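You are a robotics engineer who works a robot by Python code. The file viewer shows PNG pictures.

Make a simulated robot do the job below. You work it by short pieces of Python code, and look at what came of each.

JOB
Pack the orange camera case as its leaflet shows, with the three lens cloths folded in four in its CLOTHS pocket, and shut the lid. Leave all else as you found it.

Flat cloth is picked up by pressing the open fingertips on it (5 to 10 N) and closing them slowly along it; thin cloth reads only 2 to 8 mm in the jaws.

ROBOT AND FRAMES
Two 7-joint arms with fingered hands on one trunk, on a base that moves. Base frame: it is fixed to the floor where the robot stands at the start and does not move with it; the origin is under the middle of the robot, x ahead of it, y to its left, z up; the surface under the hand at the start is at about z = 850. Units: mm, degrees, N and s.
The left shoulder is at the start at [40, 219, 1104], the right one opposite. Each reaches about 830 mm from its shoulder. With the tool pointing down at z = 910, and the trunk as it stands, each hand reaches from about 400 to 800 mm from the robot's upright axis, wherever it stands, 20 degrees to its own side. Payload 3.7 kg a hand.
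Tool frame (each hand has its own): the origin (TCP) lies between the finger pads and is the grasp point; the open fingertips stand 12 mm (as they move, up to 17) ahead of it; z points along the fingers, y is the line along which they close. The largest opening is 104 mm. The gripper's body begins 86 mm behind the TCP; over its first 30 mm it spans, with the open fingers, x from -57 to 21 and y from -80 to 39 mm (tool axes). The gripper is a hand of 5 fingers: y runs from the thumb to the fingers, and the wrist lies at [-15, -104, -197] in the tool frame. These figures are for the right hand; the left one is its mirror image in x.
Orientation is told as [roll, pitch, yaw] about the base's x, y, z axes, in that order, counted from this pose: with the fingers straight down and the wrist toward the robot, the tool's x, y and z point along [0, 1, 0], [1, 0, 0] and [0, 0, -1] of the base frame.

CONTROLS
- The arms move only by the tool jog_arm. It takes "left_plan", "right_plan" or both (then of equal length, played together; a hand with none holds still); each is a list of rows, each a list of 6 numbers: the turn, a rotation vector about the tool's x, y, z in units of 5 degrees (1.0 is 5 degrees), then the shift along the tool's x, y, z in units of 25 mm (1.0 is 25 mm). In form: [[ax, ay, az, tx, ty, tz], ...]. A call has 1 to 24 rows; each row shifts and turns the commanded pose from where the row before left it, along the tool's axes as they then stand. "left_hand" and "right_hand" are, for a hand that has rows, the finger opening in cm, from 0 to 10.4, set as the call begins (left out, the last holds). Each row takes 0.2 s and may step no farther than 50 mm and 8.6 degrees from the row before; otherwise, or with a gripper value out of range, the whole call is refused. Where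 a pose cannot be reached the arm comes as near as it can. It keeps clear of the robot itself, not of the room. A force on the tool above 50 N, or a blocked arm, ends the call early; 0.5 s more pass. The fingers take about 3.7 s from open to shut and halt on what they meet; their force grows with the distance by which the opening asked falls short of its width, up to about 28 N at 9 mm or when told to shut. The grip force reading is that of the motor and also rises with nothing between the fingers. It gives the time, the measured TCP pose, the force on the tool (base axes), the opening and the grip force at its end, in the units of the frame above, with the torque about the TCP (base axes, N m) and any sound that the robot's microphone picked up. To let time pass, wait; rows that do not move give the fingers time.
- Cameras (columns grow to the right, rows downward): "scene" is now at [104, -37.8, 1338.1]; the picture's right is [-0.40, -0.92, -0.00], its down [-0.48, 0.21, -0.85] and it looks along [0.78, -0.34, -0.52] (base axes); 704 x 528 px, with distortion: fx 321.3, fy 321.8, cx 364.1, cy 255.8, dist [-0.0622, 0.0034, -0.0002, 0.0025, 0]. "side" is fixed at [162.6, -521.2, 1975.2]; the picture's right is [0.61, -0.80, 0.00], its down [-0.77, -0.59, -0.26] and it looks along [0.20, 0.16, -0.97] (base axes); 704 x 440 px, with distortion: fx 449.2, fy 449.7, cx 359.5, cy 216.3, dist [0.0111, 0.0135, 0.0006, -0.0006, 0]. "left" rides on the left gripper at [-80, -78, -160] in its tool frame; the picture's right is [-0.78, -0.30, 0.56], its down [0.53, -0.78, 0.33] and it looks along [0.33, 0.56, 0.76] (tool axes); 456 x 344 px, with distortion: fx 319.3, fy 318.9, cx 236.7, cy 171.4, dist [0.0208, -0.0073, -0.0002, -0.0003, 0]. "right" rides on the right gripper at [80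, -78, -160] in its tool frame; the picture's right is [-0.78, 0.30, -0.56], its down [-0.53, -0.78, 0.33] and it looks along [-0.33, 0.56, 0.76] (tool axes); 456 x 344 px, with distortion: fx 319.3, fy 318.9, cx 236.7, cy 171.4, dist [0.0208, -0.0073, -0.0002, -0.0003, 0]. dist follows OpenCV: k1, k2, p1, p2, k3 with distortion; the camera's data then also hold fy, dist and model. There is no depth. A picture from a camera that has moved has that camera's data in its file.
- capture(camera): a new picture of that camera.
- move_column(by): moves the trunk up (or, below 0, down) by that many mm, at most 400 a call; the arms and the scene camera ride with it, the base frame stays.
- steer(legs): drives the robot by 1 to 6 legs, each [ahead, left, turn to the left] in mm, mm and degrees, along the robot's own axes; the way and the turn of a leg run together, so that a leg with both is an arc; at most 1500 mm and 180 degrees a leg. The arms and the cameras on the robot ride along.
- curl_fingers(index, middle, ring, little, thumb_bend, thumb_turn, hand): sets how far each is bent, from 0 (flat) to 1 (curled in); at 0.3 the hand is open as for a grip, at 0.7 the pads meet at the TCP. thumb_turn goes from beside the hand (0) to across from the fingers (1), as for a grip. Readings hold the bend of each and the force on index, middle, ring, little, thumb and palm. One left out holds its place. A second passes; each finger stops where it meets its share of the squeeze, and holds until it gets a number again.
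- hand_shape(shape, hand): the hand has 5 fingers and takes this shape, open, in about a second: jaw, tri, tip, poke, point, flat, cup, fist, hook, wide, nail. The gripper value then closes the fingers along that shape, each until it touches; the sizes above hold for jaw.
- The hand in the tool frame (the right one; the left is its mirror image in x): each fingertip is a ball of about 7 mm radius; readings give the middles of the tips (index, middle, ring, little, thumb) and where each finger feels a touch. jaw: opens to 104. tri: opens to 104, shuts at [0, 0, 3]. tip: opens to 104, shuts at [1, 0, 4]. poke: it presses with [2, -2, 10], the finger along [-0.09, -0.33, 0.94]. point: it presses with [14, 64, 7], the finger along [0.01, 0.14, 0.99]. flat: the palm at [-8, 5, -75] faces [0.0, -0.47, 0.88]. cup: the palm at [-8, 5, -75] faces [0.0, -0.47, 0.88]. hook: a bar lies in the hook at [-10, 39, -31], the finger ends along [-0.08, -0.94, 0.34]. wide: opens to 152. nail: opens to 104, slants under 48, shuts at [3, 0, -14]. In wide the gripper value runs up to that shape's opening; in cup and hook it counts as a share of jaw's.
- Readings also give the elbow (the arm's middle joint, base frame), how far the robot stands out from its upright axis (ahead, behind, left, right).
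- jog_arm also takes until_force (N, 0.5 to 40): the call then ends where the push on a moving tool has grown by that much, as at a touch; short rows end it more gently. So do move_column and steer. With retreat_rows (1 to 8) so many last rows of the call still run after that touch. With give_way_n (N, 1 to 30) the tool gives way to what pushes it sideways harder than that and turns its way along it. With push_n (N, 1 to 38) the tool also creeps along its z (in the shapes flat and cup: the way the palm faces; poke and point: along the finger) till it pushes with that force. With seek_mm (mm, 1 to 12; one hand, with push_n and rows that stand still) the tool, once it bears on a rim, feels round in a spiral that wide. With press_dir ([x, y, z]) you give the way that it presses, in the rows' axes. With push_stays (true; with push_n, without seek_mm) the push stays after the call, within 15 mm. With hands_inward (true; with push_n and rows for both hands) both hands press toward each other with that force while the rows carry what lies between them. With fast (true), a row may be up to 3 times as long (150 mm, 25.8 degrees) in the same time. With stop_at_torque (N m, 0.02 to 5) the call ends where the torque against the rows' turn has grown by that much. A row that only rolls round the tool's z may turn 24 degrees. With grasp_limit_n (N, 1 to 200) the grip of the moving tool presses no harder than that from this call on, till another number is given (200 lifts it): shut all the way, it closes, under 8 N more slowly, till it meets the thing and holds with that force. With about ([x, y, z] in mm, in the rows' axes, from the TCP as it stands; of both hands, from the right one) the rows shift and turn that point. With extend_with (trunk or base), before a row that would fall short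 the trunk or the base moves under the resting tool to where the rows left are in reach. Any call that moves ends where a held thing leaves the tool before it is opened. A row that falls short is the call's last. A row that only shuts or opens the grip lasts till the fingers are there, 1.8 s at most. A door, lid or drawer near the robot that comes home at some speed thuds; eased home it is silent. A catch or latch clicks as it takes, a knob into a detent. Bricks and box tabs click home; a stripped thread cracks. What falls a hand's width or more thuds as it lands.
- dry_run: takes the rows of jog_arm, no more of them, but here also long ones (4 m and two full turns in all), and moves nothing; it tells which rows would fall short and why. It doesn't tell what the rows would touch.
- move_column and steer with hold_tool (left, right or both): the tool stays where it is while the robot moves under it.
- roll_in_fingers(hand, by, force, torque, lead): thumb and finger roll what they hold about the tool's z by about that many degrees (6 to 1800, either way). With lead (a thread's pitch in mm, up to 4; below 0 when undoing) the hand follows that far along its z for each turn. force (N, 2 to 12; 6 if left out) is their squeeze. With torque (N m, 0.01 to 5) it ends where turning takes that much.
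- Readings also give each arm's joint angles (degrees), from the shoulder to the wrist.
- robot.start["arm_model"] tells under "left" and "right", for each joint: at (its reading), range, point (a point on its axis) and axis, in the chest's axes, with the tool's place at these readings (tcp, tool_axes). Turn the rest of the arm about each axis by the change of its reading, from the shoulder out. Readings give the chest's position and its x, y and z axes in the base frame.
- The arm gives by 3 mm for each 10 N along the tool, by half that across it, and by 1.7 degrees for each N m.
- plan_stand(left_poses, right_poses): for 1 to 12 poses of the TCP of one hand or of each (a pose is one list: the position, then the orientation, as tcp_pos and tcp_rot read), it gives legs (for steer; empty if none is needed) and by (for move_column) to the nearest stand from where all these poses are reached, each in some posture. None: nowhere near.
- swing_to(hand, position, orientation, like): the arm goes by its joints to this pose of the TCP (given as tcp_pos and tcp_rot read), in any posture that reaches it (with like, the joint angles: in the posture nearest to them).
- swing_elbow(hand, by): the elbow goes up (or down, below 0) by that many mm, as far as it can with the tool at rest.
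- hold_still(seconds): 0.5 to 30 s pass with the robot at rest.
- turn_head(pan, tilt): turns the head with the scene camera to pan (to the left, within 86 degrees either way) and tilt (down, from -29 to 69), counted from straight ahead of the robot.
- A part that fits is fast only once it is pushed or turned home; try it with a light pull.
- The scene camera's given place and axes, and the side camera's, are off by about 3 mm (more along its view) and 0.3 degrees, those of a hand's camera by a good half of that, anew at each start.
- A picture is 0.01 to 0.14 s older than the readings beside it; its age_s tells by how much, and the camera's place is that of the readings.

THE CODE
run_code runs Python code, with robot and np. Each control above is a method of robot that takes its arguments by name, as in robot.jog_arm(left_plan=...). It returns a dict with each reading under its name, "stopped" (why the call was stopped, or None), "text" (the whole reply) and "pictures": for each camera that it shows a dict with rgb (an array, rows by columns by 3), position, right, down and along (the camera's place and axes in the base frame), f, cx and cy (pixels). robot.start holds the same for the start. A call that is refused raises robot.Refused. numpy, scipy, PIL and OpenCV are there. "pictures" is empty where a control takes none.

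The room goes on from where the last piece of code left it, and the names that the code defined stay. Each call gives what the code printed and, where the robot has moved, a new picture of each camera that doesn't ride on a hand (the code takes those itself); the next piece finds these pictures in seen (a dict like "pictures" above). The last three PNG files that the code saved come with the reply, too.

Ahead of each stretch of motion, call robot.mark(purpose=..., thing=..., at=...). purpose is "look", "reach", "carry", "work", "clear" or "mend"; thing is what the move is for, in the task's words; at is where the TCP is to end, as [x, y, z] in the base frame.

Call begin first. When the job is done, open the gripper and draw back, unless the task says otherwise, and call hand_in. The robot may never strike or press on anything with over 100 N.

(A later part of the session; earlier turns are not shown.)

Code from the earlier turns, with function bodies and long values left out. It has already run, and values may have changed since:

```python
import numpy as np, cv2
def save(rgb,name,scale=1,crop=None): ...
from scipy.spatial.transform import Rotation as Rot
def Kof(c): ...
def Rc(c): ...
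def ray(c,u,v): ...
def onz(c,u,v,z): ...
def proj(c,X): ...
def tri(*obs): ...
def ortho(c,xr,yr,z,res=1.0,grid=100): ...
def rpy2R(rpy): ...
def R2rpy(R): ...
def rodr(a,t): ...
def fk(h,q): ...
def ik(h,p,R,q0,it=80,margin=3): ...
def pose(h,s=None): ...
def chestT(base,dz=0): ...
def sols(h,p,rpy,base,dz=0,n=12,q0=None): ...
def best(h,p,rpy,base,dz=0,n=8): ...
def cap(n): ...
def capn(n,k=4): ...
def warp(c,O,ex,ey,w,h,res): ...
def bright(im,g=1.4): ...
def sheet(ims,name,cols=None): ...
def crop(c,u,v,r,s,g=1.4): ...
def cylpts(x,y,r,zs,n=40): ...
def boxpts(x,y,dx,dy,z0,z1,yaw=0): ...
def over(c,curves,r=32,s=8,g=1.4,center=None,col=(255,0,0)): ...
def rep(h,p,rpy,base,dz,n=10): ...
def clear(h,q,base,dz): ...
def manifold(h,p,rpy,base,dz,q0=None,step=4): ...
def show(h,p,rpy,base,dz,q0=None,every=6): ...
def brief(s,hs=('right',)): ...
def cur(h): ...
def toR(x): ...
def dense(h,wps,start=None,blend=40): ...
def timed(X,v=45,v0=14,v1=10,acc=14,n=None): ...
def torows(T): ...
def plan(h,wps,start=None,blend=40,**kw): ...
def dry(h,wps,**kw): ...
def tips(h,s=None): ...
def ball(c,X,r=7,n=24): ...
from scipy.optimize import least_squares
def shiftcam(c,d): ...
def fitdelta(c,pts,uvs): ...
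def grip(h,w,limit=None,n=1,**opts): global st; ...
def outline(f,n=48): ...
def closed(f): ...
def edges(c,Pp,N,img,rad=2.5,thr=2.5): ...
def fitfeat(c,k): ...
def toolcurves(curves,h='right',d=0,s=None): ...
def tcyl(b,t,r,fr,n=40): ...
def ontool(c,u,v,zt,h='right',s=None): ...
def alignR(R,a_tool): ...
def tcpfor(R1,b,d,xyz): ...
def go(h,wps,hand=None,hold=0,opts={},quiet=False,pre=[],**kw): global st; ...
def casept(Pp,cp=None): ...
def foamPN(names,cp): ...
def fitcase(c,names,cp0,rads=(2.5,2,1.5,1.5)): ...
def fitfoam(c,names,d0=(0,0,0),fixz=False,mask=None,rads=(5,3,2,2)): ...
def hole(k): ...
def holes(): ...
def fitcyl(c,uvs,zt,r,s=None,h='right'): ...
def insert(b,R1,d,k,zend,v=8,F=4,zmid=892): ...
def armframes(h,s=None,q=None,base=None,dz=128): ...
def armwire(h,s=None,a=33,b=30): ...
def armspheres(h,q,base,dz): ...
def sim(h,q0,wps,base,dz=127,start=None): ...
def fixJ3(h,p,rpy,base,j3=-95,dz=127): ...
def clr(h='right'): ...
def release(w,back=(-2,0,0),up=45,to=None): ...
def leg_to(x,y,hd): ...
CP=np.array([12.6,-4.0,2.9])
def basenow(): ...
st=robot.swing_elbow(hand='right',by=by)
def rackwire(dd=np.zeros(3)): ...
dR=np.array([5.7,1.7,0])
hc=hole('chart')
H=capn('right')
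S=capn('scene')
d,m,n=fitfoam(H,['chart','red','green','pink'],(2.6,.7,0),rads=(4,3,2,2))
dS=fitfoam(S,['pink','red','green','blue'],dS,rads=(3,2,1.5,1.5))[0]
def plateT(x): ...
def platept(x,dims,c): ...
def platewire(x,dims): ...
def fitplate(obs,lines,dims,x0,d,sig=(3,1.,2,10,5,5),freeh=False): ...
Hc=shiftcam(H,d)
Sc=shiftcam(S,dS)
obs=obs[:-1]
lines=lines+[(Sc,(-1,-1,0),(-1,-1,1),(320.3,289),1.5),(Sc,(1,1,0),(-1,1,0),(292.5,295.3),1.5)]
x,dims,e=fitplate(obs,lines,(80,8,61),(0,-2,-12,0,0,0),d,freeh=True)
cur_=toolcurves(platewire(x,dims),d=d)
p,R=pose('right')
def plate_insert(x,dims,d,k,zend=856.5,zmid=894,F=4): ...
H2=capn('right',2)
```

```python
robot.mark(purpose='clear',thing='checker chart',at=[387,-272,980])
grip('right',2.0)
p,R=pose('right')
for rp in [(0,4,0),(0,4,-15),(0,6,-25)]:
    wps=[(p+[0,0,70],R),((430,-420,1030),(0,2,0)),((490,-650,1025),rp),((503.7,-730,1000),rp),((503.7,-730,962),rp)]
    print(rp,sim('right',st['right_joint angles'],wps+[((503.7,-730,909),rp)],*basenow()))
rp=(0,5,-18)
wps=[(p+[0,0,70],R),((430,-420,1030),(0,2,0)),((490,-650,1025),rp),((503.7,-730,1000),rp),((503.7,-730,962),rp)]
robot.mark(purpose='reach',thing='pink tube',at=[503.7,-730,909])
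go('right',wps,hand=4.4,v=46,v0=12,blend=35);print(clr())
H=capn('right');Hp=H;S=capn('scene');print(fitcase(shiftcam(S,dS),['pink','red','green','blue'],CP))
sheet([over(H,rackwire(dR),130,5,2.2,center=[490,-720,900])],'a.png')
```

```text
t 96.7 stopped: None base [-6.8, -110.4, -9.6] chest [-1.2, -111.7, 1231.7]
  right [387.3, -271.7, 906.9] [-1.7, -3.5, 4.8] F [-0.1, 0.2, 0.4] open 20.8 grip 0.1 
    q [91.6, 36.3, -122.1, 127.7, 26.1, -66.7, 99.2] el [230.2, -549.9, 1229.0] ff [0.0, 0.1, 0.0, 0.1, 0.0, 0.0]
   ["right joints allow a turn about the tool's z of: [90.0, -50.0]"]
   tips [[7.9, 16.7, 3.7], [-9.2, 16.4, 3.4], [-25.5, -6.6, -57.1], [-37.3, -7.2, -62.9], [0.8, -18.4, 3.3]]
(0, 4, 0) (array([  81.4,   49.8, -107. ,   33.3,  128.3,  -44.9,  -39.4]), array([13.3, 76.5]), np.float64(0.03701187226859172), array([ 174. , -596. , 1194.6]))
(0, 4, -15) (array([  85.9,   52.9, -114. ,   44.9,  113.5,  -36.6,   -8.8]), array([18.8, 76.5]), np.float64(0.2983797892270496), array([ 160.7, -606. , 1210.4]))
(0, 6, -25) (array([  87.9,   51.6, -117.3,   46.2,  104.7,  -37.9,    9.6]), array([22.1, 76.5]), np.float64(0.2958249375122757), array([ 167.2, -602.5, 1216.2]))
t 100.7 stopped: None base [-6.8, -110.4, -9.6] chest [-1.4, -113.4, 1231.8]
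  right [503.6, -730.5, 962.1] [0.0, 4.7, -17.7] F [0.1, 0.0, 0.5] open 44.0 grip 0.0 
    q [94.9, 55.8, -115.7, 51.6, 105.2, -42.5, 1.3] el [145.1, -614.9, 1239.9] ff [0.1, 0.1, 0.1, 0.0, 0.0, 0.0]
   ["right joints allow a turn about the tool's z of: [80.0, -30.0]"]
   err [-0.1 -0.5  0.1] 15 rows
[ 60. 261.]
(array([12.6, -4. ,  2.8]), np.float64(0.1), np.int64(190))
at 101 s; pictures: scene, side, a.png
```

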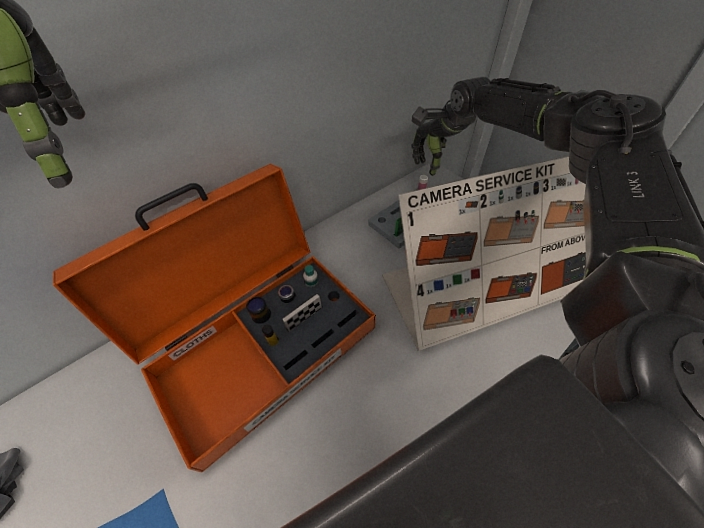

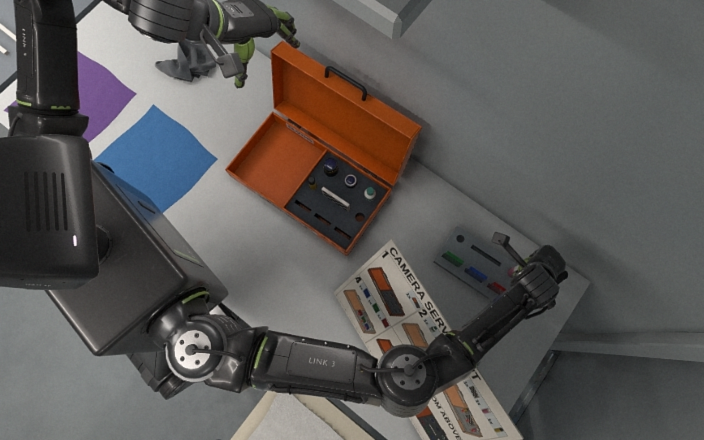

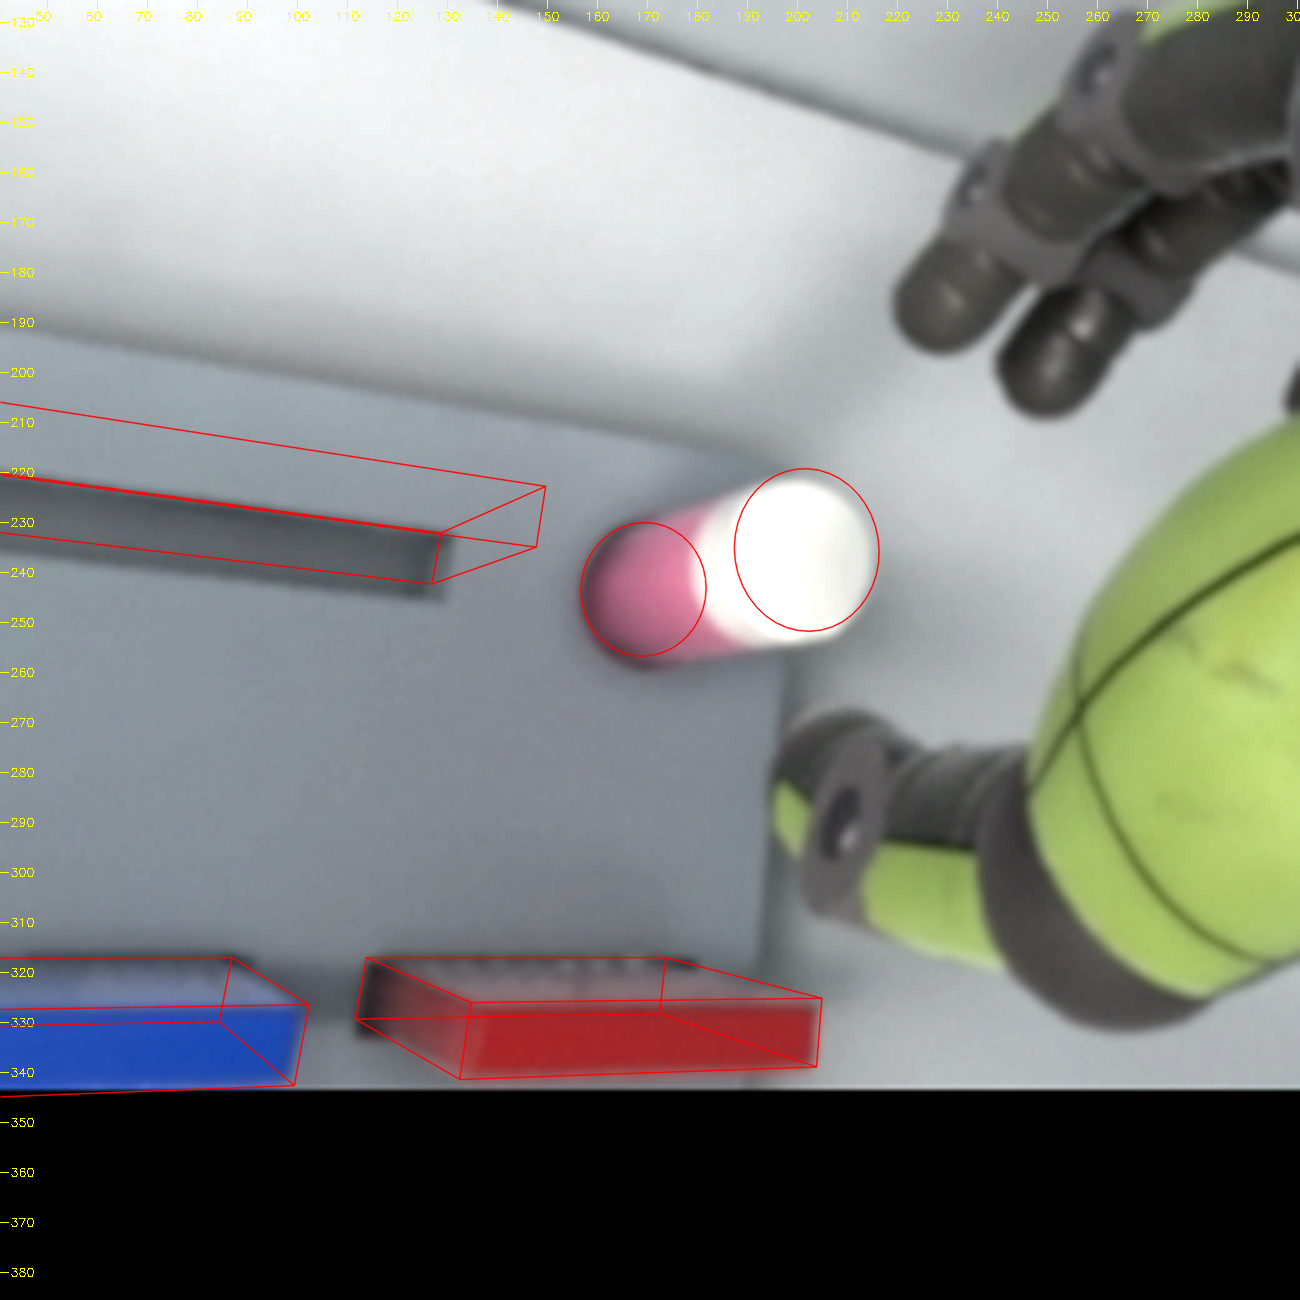

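```python
X=onz(H,200.6,237.6,927);print(X)
R=rpy2R((0,5,-18))
go('right',[(np.r_[X[:2],910]+R@[0,.5,0],R)],v=22,v1=8);print(clr())
grip('right',0,12)
hp=hole('pink');print(hp)
p,R=pose('right');rp=(0,2,3)
wps=[(p+[0,0,45],R),((485,-670,1025),R),((430,-450,1025),(0,3,-3)),((hp[0]-1,hp[1]-1,1000),rp),((hp[0]-1,hp[1]-1,958),rp)]
print(sim('right',st['right_joint angles'],wps,*basenow()))
robot.mark(purpose='carry',thing='pink tube',at=[hp[0]-1,hp[1]-1,910])
go('right',wps,v=40,v0=8,acc=10,blend=30);print(clr(),st['right_fingertips'])
H=capn('right');S=capn('scene')
d,m,n=fitfoam(H,['pink','blue','green'],(3.2,.1,-.5),rads=(4,3,2,2));print(d,m,n)
dS=fitfoam(S,['red','green','blue'],dS,rads=(3,2,1.5,1.5))[0];print(dS)
sheet([over(shiftcam(H,d),holes(),100,5,1.8,center=hp+[-10,0,20]),over(shiftcam(S,dS),holes(),45,11,1.8,center=hp+[0,0,20])],'b.png')
```

```text
[ 501.9 -728.9  927. ]
t 101.6 stopped: None base [-6.8, -110.4, -9.6] chest [-1.3, -113.4, 1231.8]
  right [502.7, -728.1, 909.5] [0.1, 5.0, -18.2] F [-0.3, -0.2, 0.2] open 44.0 grip 0.1 
    q [86.9, 53.6, -113.3, 47.8, 106.7, -37.8, 0.0] el [156.0, -608.9, 1212.8] ff [0.0, 0.0, 0.1, 0.0, 0.1, 0.0]
   ["right joints allow a turn about the tool's z of: [80.0, -20.0]"]
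   err [ 0.3  1.  -0.5] 3 rows
[ 23. 255.]
t 103.7 stopped: None base [-6.8, -110.4, -9.6] chest [-1.4, -113.3, 1231.8]
  right [502.3, -728.2, 909.9] [0.0, 5.0, -18.2] F [0.3, -0.6, 0.3] open 16.0 grip 8.0 
    q [87.0, 53.7, -113.4, 48.0, 106.5, -37.7, 0.1] el [155.0, -608.9, 1213.8] ff [3.6, 5.1, 0.0, 0.0, 7.0, 0.0]
   ["right joints allow a turn about the tool's z of: [80.0, -20.0]"]
   tips [[9.3, 11.2, 3.4], [-8.4, 14.4, 4.4], [-24.7, -7.1, -60.1], [-35.4, -8.4, -65.9], [0.1, -16.8, 2.0]]
[ 390.6 -345.9  884. ]
(array([ 102.4,   52.1, -121.1,  128. ,   45.5,  -56.8,   80.1]), array([10.4, 84.1]), np.float64(0.29610636070056484), array([ 161.6, -605.5, 1267.9]))
t 107.3 stopped: None base [-6.8, -110.4, -9.6] chest [-1.3, -112.6, 1230.7]
  right [389.4, -346.3, 958.9] [0.2, 2.1, 2.7] F [0.0, -0.1, -0.1] open 15.2 grip 8.7 
    q [101.8, 52.6, -119.3, 128.3, 46.2, -58.0, 79.4] el [158.0, -606.0, 1264.1] ff [3.2, 5.1, 0.0, 0.1, 7.4, 0.0]
   ["right joints allow a turn about the tool's z of: [110.0, -30.0]"]
   err [-0.2  0.6  0.9] 16 rows
[56. 85.] [[8.0, 10.2, 3.9], [-8.9, 14.0, 4.3], [-24.9, -4.0, -66.6], [-36.6, -5.2, -70.6], [0.1, -17.3, 3.3]]
[3.4 1.  0.3] 0.4 120
[-0.6 -0.3  0. ]
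at 107 s; pictures: scene, side, b.png
```

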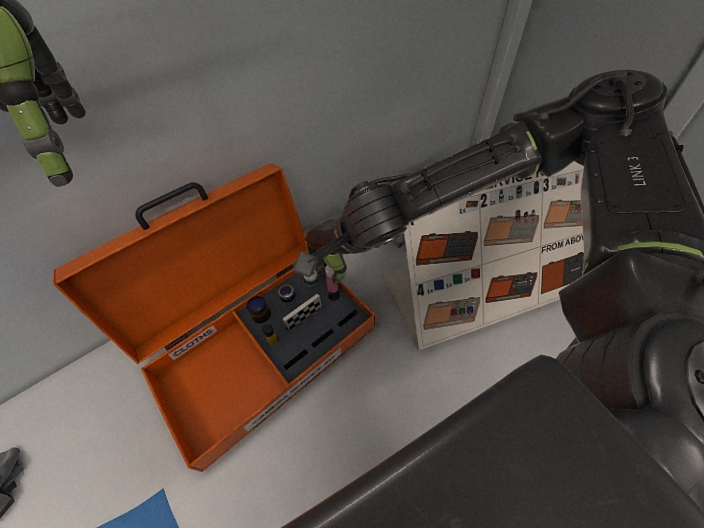

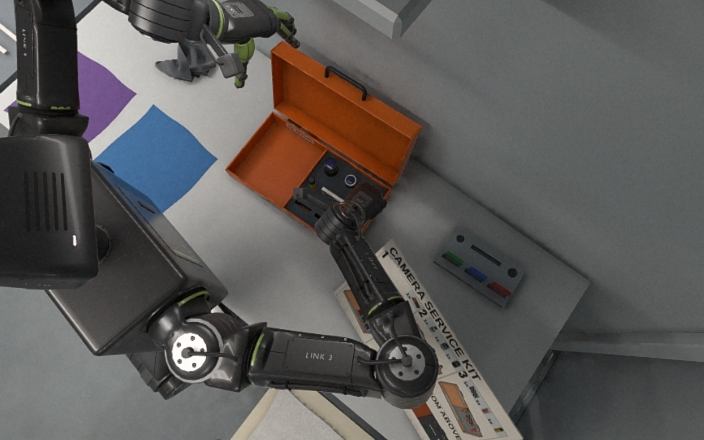

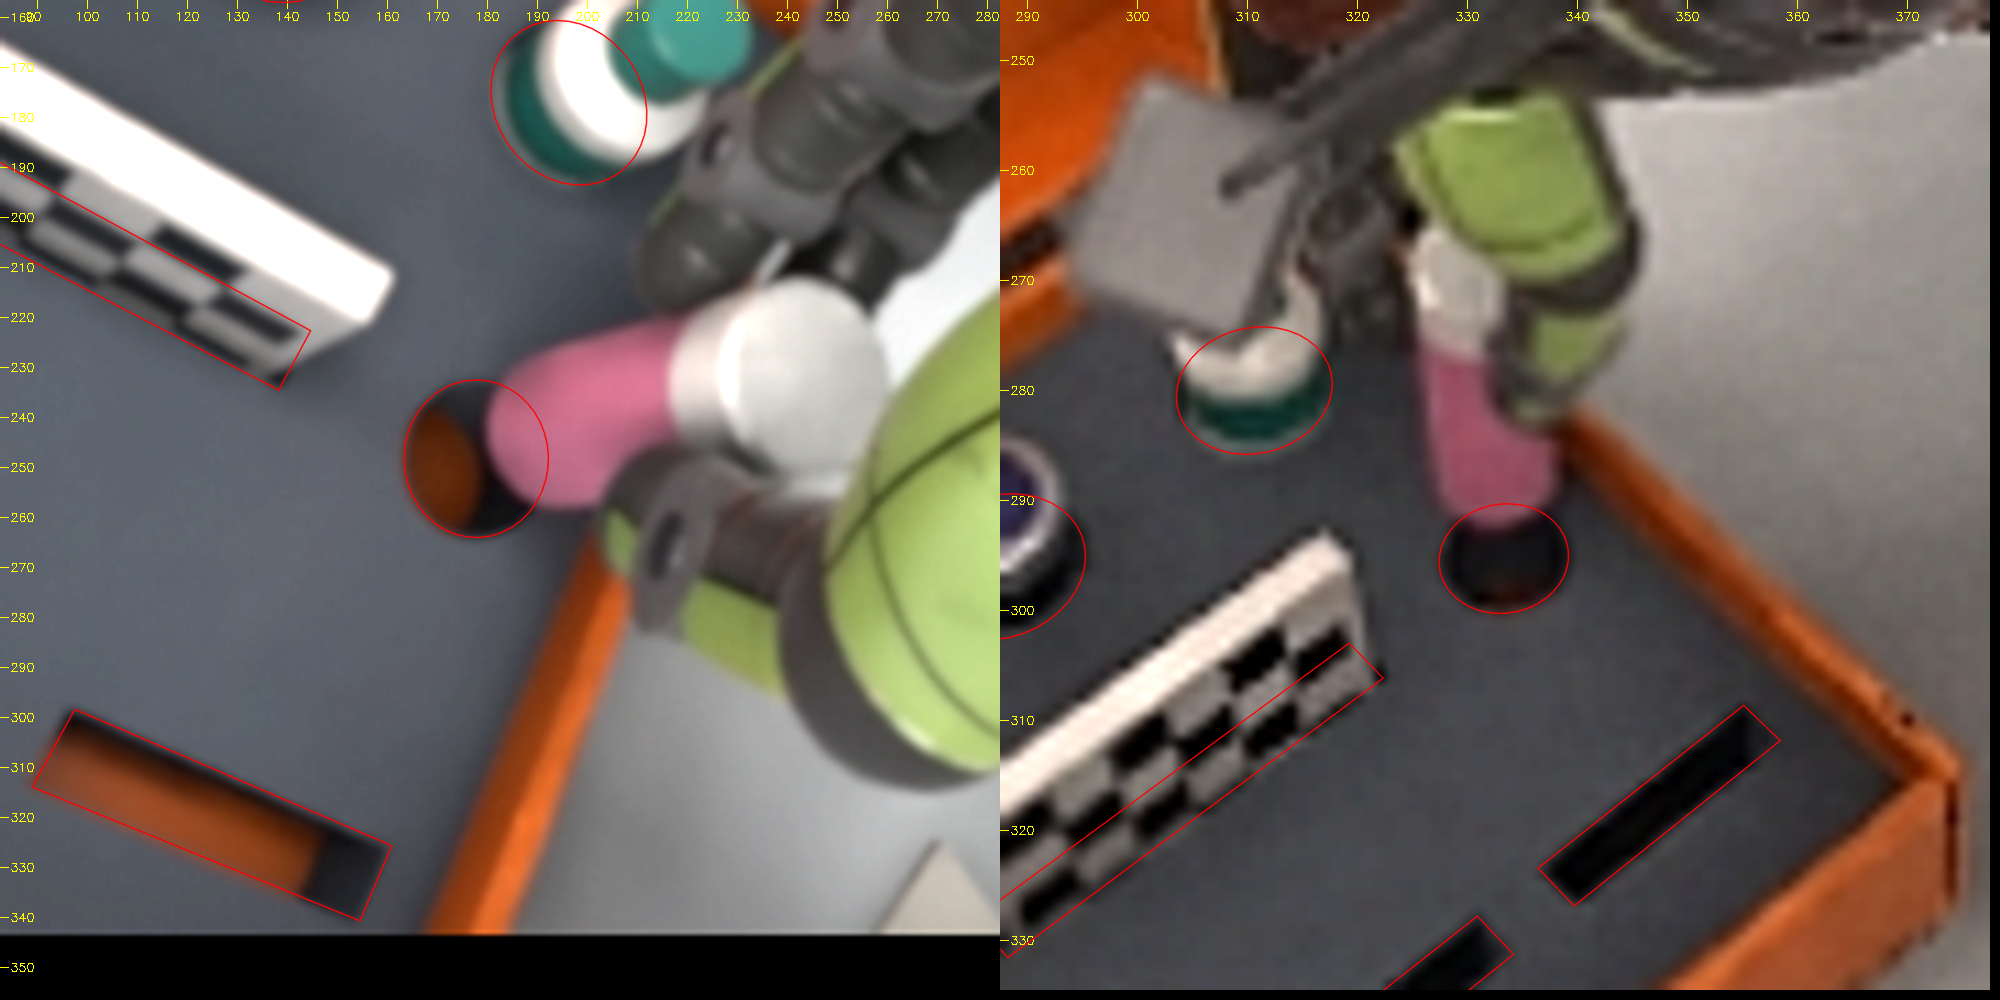

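```python
Hc=shiftcam(H,d);Sc=shiftcam(S,dS);p,R=pose('right')
pts=[(179.7,242),(181.5,234.5),(182,250.5),(187,256),(194,258.2),(186,229)]
for zt in (50,52.5,55):
    b,e=fitcyl(H,pts,zt,11);print(zt,b,p+R@b+d,np.round(proj(Sc,p+R@b+d),1),e)
b,e=fitcyl(H,pts,52.5,11);t=ontool(H,243,231.3,-17);print(t)
R1=alignR(R,t-b);print(R2rpy(R1))
insert(b,R1,d,'pink',857,zmid=894)
H2=capn('right',2);sheet([crop(H2,200,230,80,6,1.8)],'a.png');p,R=pose('right');print(p+R@b+d)
```

```text
50 [-1.4  1.1 50. ] [ 392.2 -346.6  909.1] [[332.2 287.6]] [-0.  -0.1 -0.   0.   0.1  0.2]
52.5 [-2.3  2.  52.5] [ 393.  -347.3  906.6] [[332.3 287.9]] [-0.1 -0.  -0.1  0.1  0.2  0.2]
55 [-3.1  2.8 55. ] [ 393.7 -348.1  904.1] [[332.5 288.1]] [-0.1 -0.  -0.1  0.1  0.3  0.3]
[ -0.1  -5.  -17. ]
[1.8 5.7 2.8]
t 109.7 stopped: None base [-6.8, -110.4, -9.6] chest [-2.0, -111.8, 1234.9]
  right [390.5, -345.8, 910.8] [1.6, 5.4, 2.9] F [0.0, 0.2, 2.6] open 15.6 grip 9.7 
    q [94.8, 50.2, -120.9, 122.3, 43.1, -53.2, 80.0] el [172.0, -599.9, 1242.9] ff [3.4, 5.1, 0.0, 0.1, 7.8, 0.0]
   ["right joints allow a turn about the tool's z of: [120.0, -30.0]"]
   err [0.1 0.4 1.6] 8 rows
[ 391.  -345.7  858.6]
at 110 s; pictures: scene, side, a.png
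```

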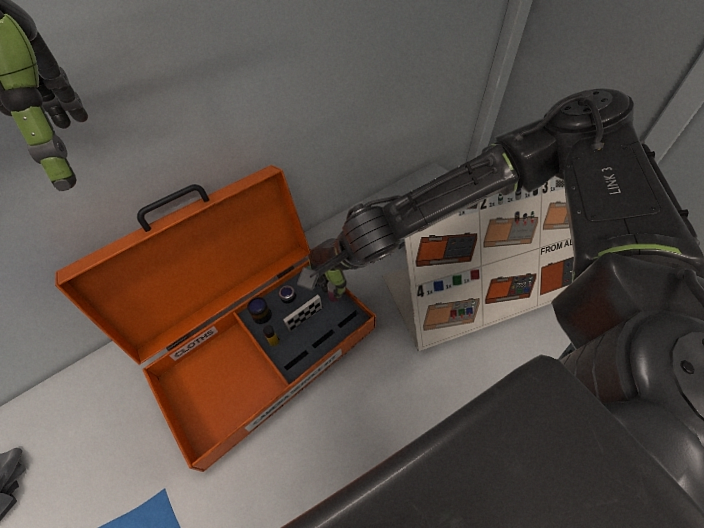

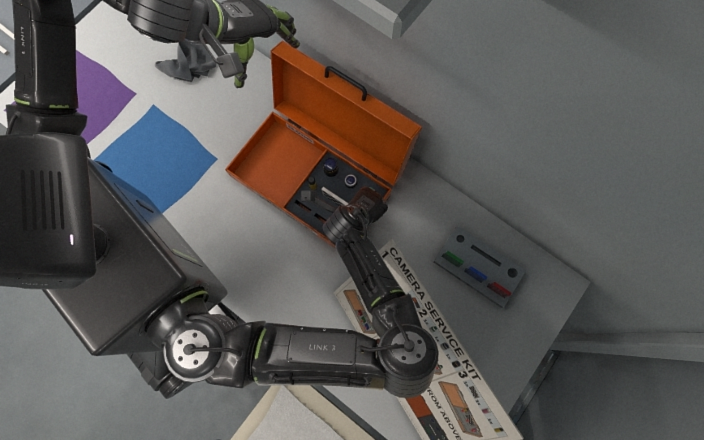

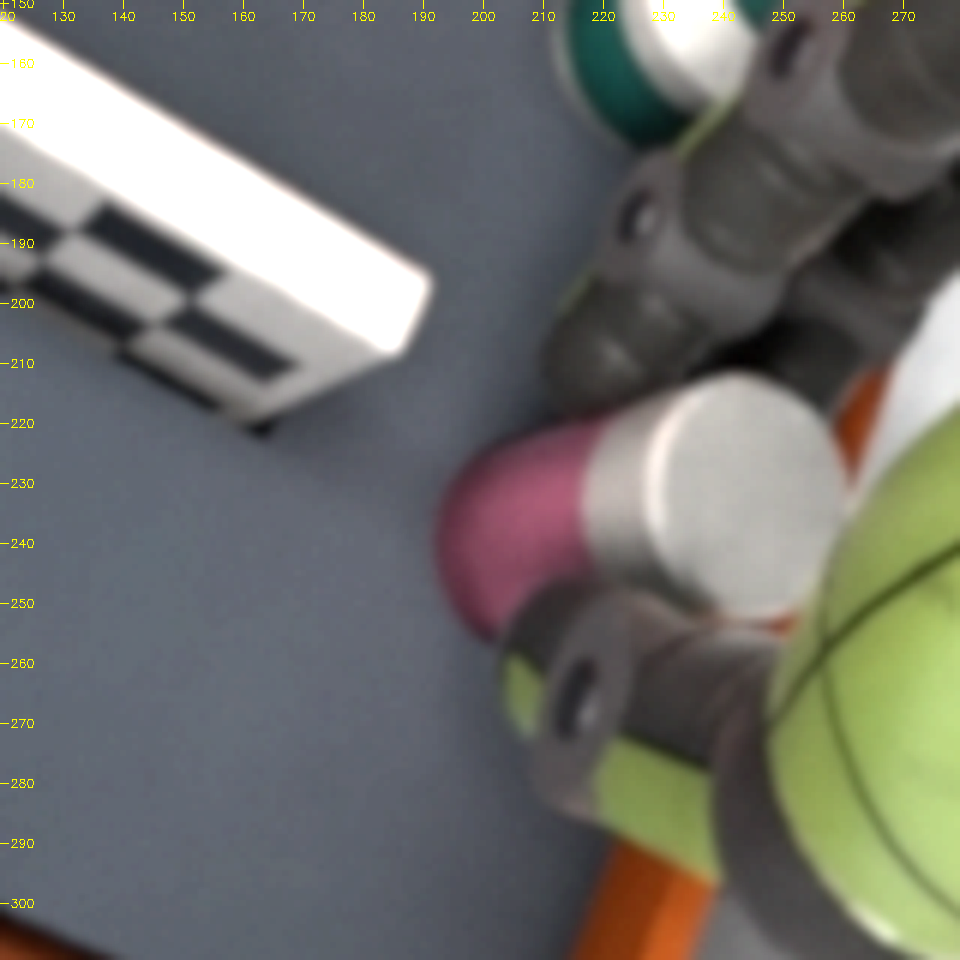

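```python
robot.mark(purpose='clear',thing='pink tube',at=[390,-346,985])
grip('right',2.8)
p,R=pose('right')
FT={'green':(442.6-6.3,-591-1.2),'blue':(445.5-6.3,-655-1.2),'red':(448.4-6.3,-719-1.2)}
for k,(fx,fy) in FT.items():
  for pit in (10,15,20):
    rp=(0,pit,2.6)
    wps=[(p+[0,0,70],R),((450,-450,1025),rp),((fx,fy,1010),rp),((fx,fy,958),rp)]
    a=sim('right',st['right_joint angles'],wps,*basenow());b_=sim('right',a[0],[((fx,fy,909),rp)],*basenow())
    print(k,pit,a[1],b_[0],b_[1],b_[3])
```

```text
t 111.5 stopped: None base [-6.8, -110.4, -9.6] chest [-1.7, -112.0, 1234.9]
  right [390.6, -346.2, 909.4] [1.6, 5.5, 2.8] F [0.0, -0.3, 1.0] open 28.8 grip 0.0 
    q [94.6, 50.1, -120.9, 122.3, 42.9, -53.2, 80.1] el [172.1, -599.0, 1242.9] ff [0.0, 0.0, 0.1, 0.1, 0.0, 0.0]
   ["right joints allow a turn about the tool's z of: [120.0, -30.0]"]
   tips [[9.3, 21.3, 4.0], [-7.6, 21.0, 3.8], [-25.2, -7.1, -55.5], [-36.6, -8.2, -61.4], [0.7, -22.0, 2.6]]
green 10 [29.  70.1] [  97.3   64.2 -122.4   85.5   90.8  -37.9    9.8] [  7.6 195.1] [ 103.2 -633.3 1245.2]
green 15 [33.3 70.1] [  96.5   61.2 -121.1   81.5   94.5  -43.7    7.2] [ 18.5 184.8] [ 119.3 -627.3 1245.3]
green 20 [37.1 70.1] [  95.7   57.8 -120.    77.    97.8  -49.4    4.8] [ 27.8 174.7] [ 136.3 -619.8 1244.7]
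blue 10 [28.9 70.1] [  93.4   64.2 -118.8   72.   105.1  -39.5  -10.3] [ 13.3 241.7] [ 104.2 -633.1 1236. ]
blue 15 [33.6 70.1] [  92.7   60.9 -117.6   67.6  105.9  -45.7  -10.8] [ 23.  233.3] [ 121.4 -626.5 1235.2]
blue 20 [37.  70.1] [  91.9   57.2 -116.8   62.5  106.9  -51.7  -11.8] [ 30.6 225.1] [ 139.9 -618.1 1233.5]
red 10 [28.9 70.1] [  87.2   60.8 -112.8   53.2  118.9  -44.9  -30.4] [ 16.1 294.3] [ 121.5 -626.1 1220.3]
red 15 [33.5 70.1] [  86.6   56.9 -112.    47.5  117.4  -51.1  -29.8] [ 24.  287.4] [ 141.2 -616.9 1217.9]
red 20 [37.  70.1] [  85.7   52.3 -111.4   40.3  116.7  -57.3  -30.5] [ 29.1 280.6] [ 163.4 -604.4 1213.4]
at 111 s; pictures: scene, side
```

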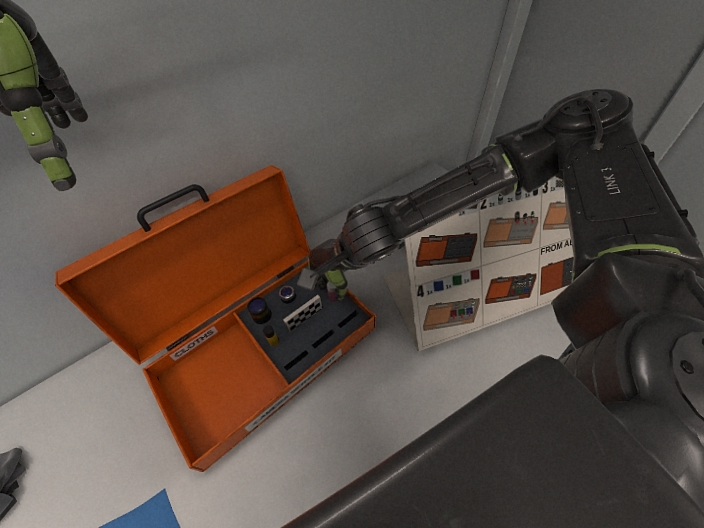

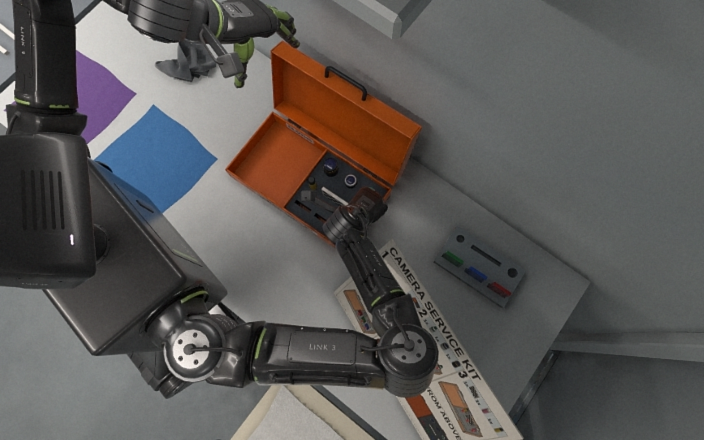

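```python
def to_filter(k,pit=15,first=[]):
    global H
    fx,fy=FT[k];rp=(0,pit,2.6);p,R=pose('right')
    wps=[(p+[0,0,70],R)]+first+[((450,-450,1025),rp),((fx,fy,1010),rp),((fx,fy,958),rp)]
    print(sim('right',st['right_joint angles'],wps,*basenow())[1])
    robot.mark(purpose='reach',thing=k+' filter',at=[fx,fy,908])
    go('right',wps,hand=2.8,v=46,v0=12,blend=35);print(clr(),sim('right',st['right_joint angles'],[((fx,fy,908),rp)],*basenow())[1])
    H=capn('right')
    sheet([over(H,boxpts(fx,fy,7.5,46,865,920,2.6),80,7,2.2)],'a.png')
to_filter('blue')
print(hole('blue'))
```

```text
[33.6 70.1]
t 114.9 stopped: None base [-6.8, -110.4, -9.6] chest [-1.8, -113.1, 1231.5]
  right [440.9, -656.9, 957.3] [0.1, 15.2, 3.0] F [0.3, -0.5, 0.8] open 28.8 grip 0.1 
    q [99.2, 62.9, -115.6, 70.6, 103.3, -53.4, -8.8] el [109.0, -631.0, 1249.0] ff [0.0, 0.0, 0.0, 0.0, 0.1, 0.0]
   ["right joints allow a turn about the tool's z of: [130.0, -50.0]"]
   err [ 1.7 -0.7 -0.7] 12 rows
[ 59. 239.] [ 20.7 233.1]
[ 331.8 -336.8  884. ]
at 115 s; pictures: scene, side, a.png
```

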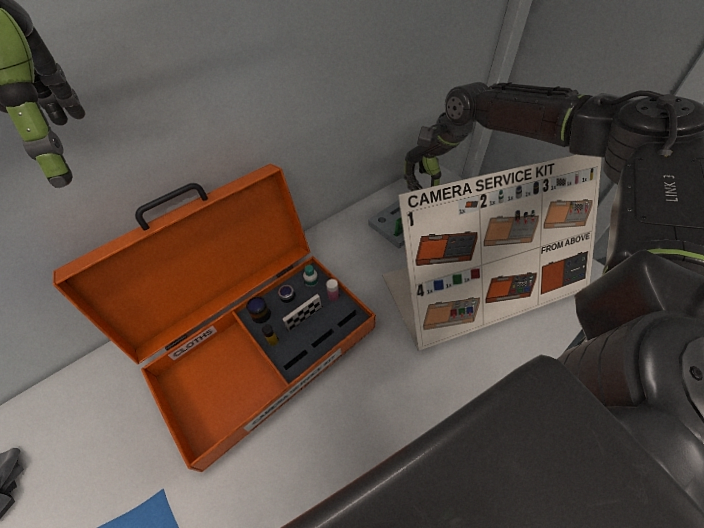

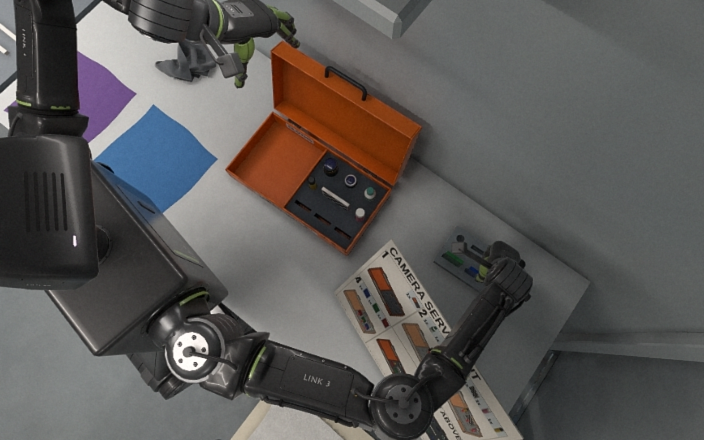

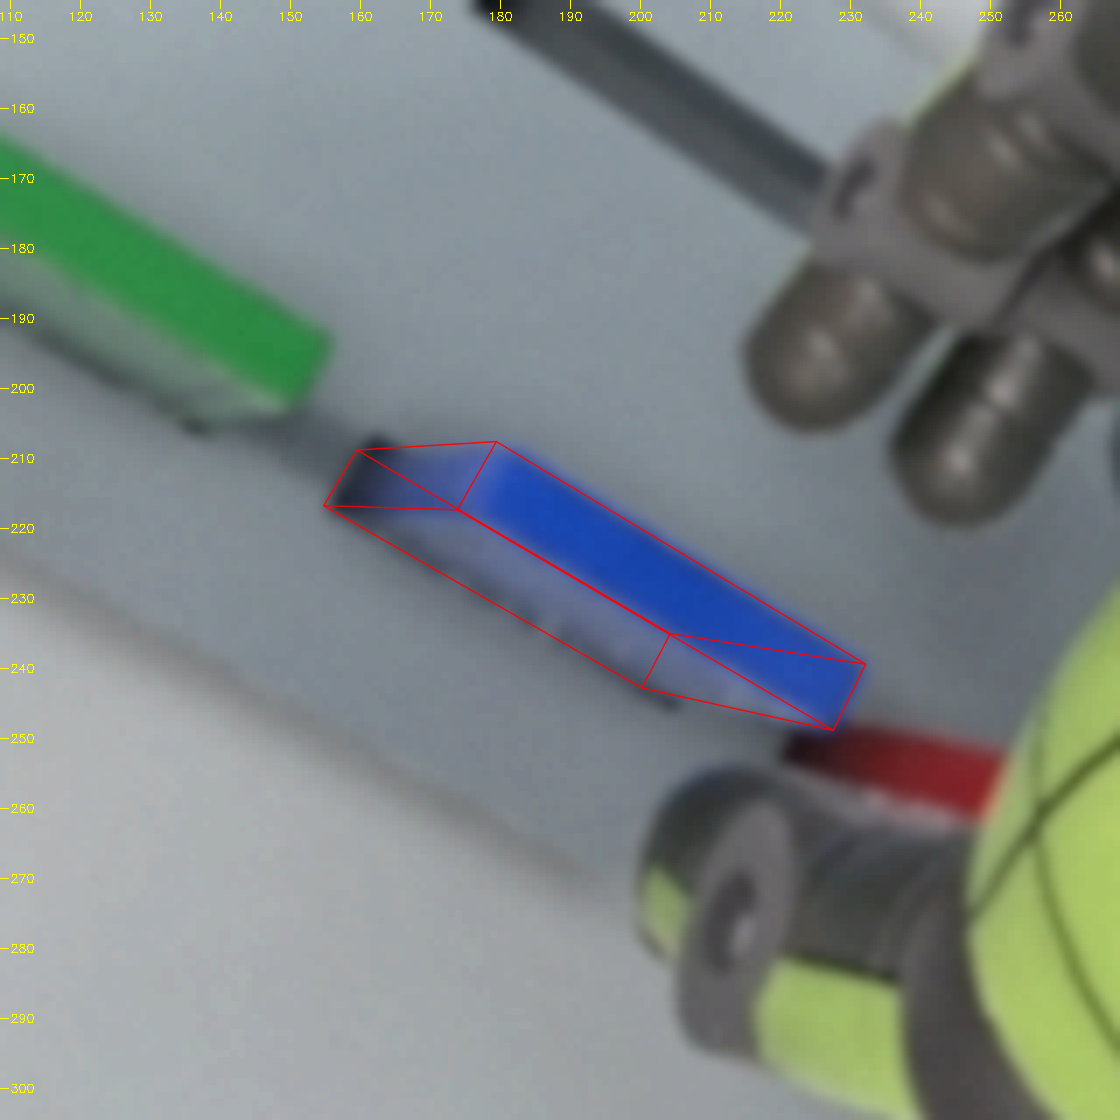

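```python
def take_filter(k,dx=0,dy=0,pit=15):
    fx,fy=FT[k];R=rpy2R((0,pit,2.6))
    go('right',[((fx+2.5+dx,fy+dy,908.5),R)],v=22,v1=8);print(clr())
    grip('right',0,11)
def carry_filter(k,pit=6):
    global H,S,d,dS
    hk=hole(k);p,R=pose('right');rp=(0,pit,2.9)
    wps=[(p+[2,0,40],R),((450,max(p[1]+40,-560),1025),R),((440,-440,1025),R),((hk[0]+5,hk[1]-1,1000),rp),((hk[0],hk[1]-1,960),rp)]
    print(sim('right',st['right_joint angles'],wps,*basenow()));dry('right',wps+[((hk[0],hk[1]-1,908),(0,0,2.9))])
    robot.mark(purpose='carry',thing=k+' filter',at=[hk[0]-1,hk[1]-1,909])
    go('right',wps,v=40,v0=8,acc=10,blend=30);print(clr(),st['right_fingertips'])
    H=capn('right');S=capn('scene')
take_filter('blue',0,-.7)
Ha=capn('right',2);sheet([crop(Ha,210,235,70,6,2.0)],'a.png')
```

```text
t 115.9 stopped: None base [-6.8, -110.4, -9.6] chest [-1.6, -113.3, 1231.4]
  right [442.1, -656.4, 908.6] [-0.1, 15.1, 2.6] F [0.1, -0.2, 0.3] open 28.8 grip 0.1 
    q [94.0, 60.7, -118.1, 68.1, 105.4, -46.3, -9.9] el [121.0, -627.0, 1234.1] ff [0.1, 0.0, 0.0, 0.0, 0.0, 0.0]
   ["right joints allow a turn about the tool's z of: [130.0, -40.0]"]
   err [0.4 0.5 0.1] 3 rows
[ 26. 231.]
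t 117.6 stopped: None base [-6.8, -110.4, -9.6] chest [-1.4, -113.2, 1231.4]
  right [442.2, -656.8, 908.8] [-0.1, 15.0, 2.5] F [1.3, -0.4, 0.5] open 5.6 grip 11.6 
    q [94.0, 60.8, -118.1, 68.1, 105.3, -46.2, -9.8] el [120.1, -627.0, 1234.8] ff [5.5, 5.4, 0.1, 0.0, 9.9, 0.1]
   ["right joints allow a turn about the tool's z of: [130.0, -40.0]"]
   tips [[9.2, 7.7, 4.0], [-7.4, 7.0, 4.0], [-25.0, -7.0, -60.3], [-36.1, -8.3, -65.7], [-0.1, -11.6, 1.7]]
at 118 s; pictures: scene, side, a.png
```

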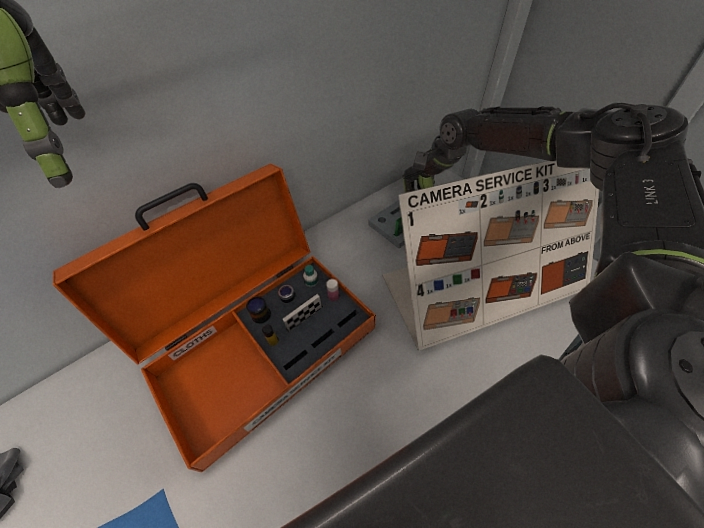

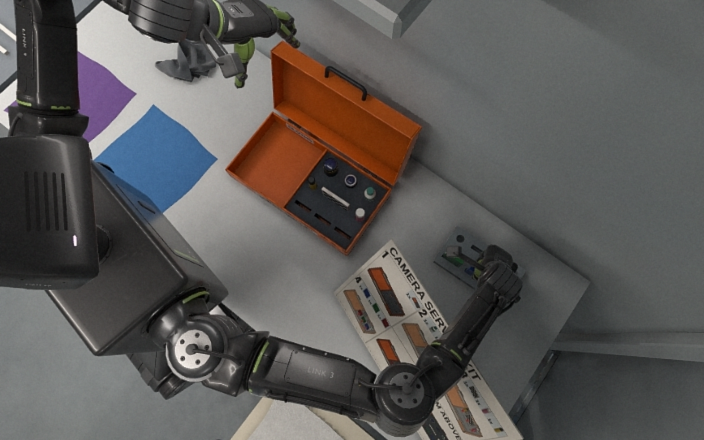

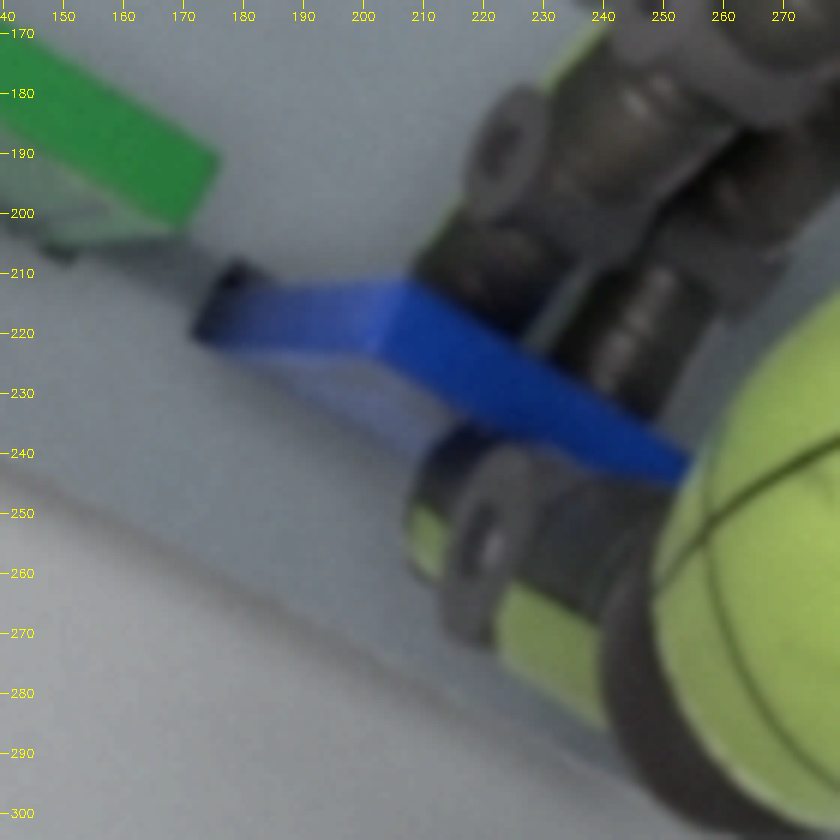

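```python
carry_filter('blue')
hk=hole('blue')
d,m,n=fitfoam(H,['blue','green','red'],(3.2,.5,0),rads=(4,3,2,2));print(d,m,n)
dS=fitfoam(S,['red','green','blue'],dS,rads=(3,2,1.5,1.5))[0];print(dS)
sheet([over(shiftcam(H,d),holes(),80,6,2,center=hk+[0,0,30]),over(shiftcam(S,dS),holes(),30,16,2,center=hk+[0,0,30])],'b.png')
```

```text
(array([ 105.2,   54.2, -123.7,  137.6,   47. ,  -61.9,   84. ]), array([23.2, 87.6]), np.float64(0.29741615547721767), array([ 149.8, -611.2, 1274.4]))
14 rows: every row is in reach
right fingertips at the last pose, as now bent (base frame): [[339.0, -328.0, 904.0], [340.0, -345.0, 904.0], [326.0, -363.0, 968.0], [325.0, -374.0, 974.0], [321.0, -338.0, 906.0]]
t 120.8 stopped: None base [-6.8, -110.4, -9.6] chest [-1.5, -112.5, 1231.1]
  right [331.5, -337.1, 960.1] [0.4, 6.2, 2.7] F [0.3, -0.2, 0.1] open 4.4 grip 11.4 
    q [105.3, 54.4, -123.0, 137.8, 47.6, -62.2, 83.9] el [147.1, -610.8, 1272.9] ff [4.9, 5.5, 0.1, 0.0, 10.4, 0.0]
   ["right joints allow a turn about the tool's z of: [100.0, -40.0]"]
   err [-0.3  0.7  0.1] 14 rows
[ 61. 138.] [[9.2, 7.7, 4.0], [-7.4, 7.0, 4.0], [-25.0, -4.4, -65.8], [-36.9, -5.0, -70.6], [-0.6, -10.0, 2.6]]
[ 2.6 -0.  -1.2] 0.41 119
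[-0.7 -0.3  0.1]
at 121 s; pictures: scene, side, b.png
```

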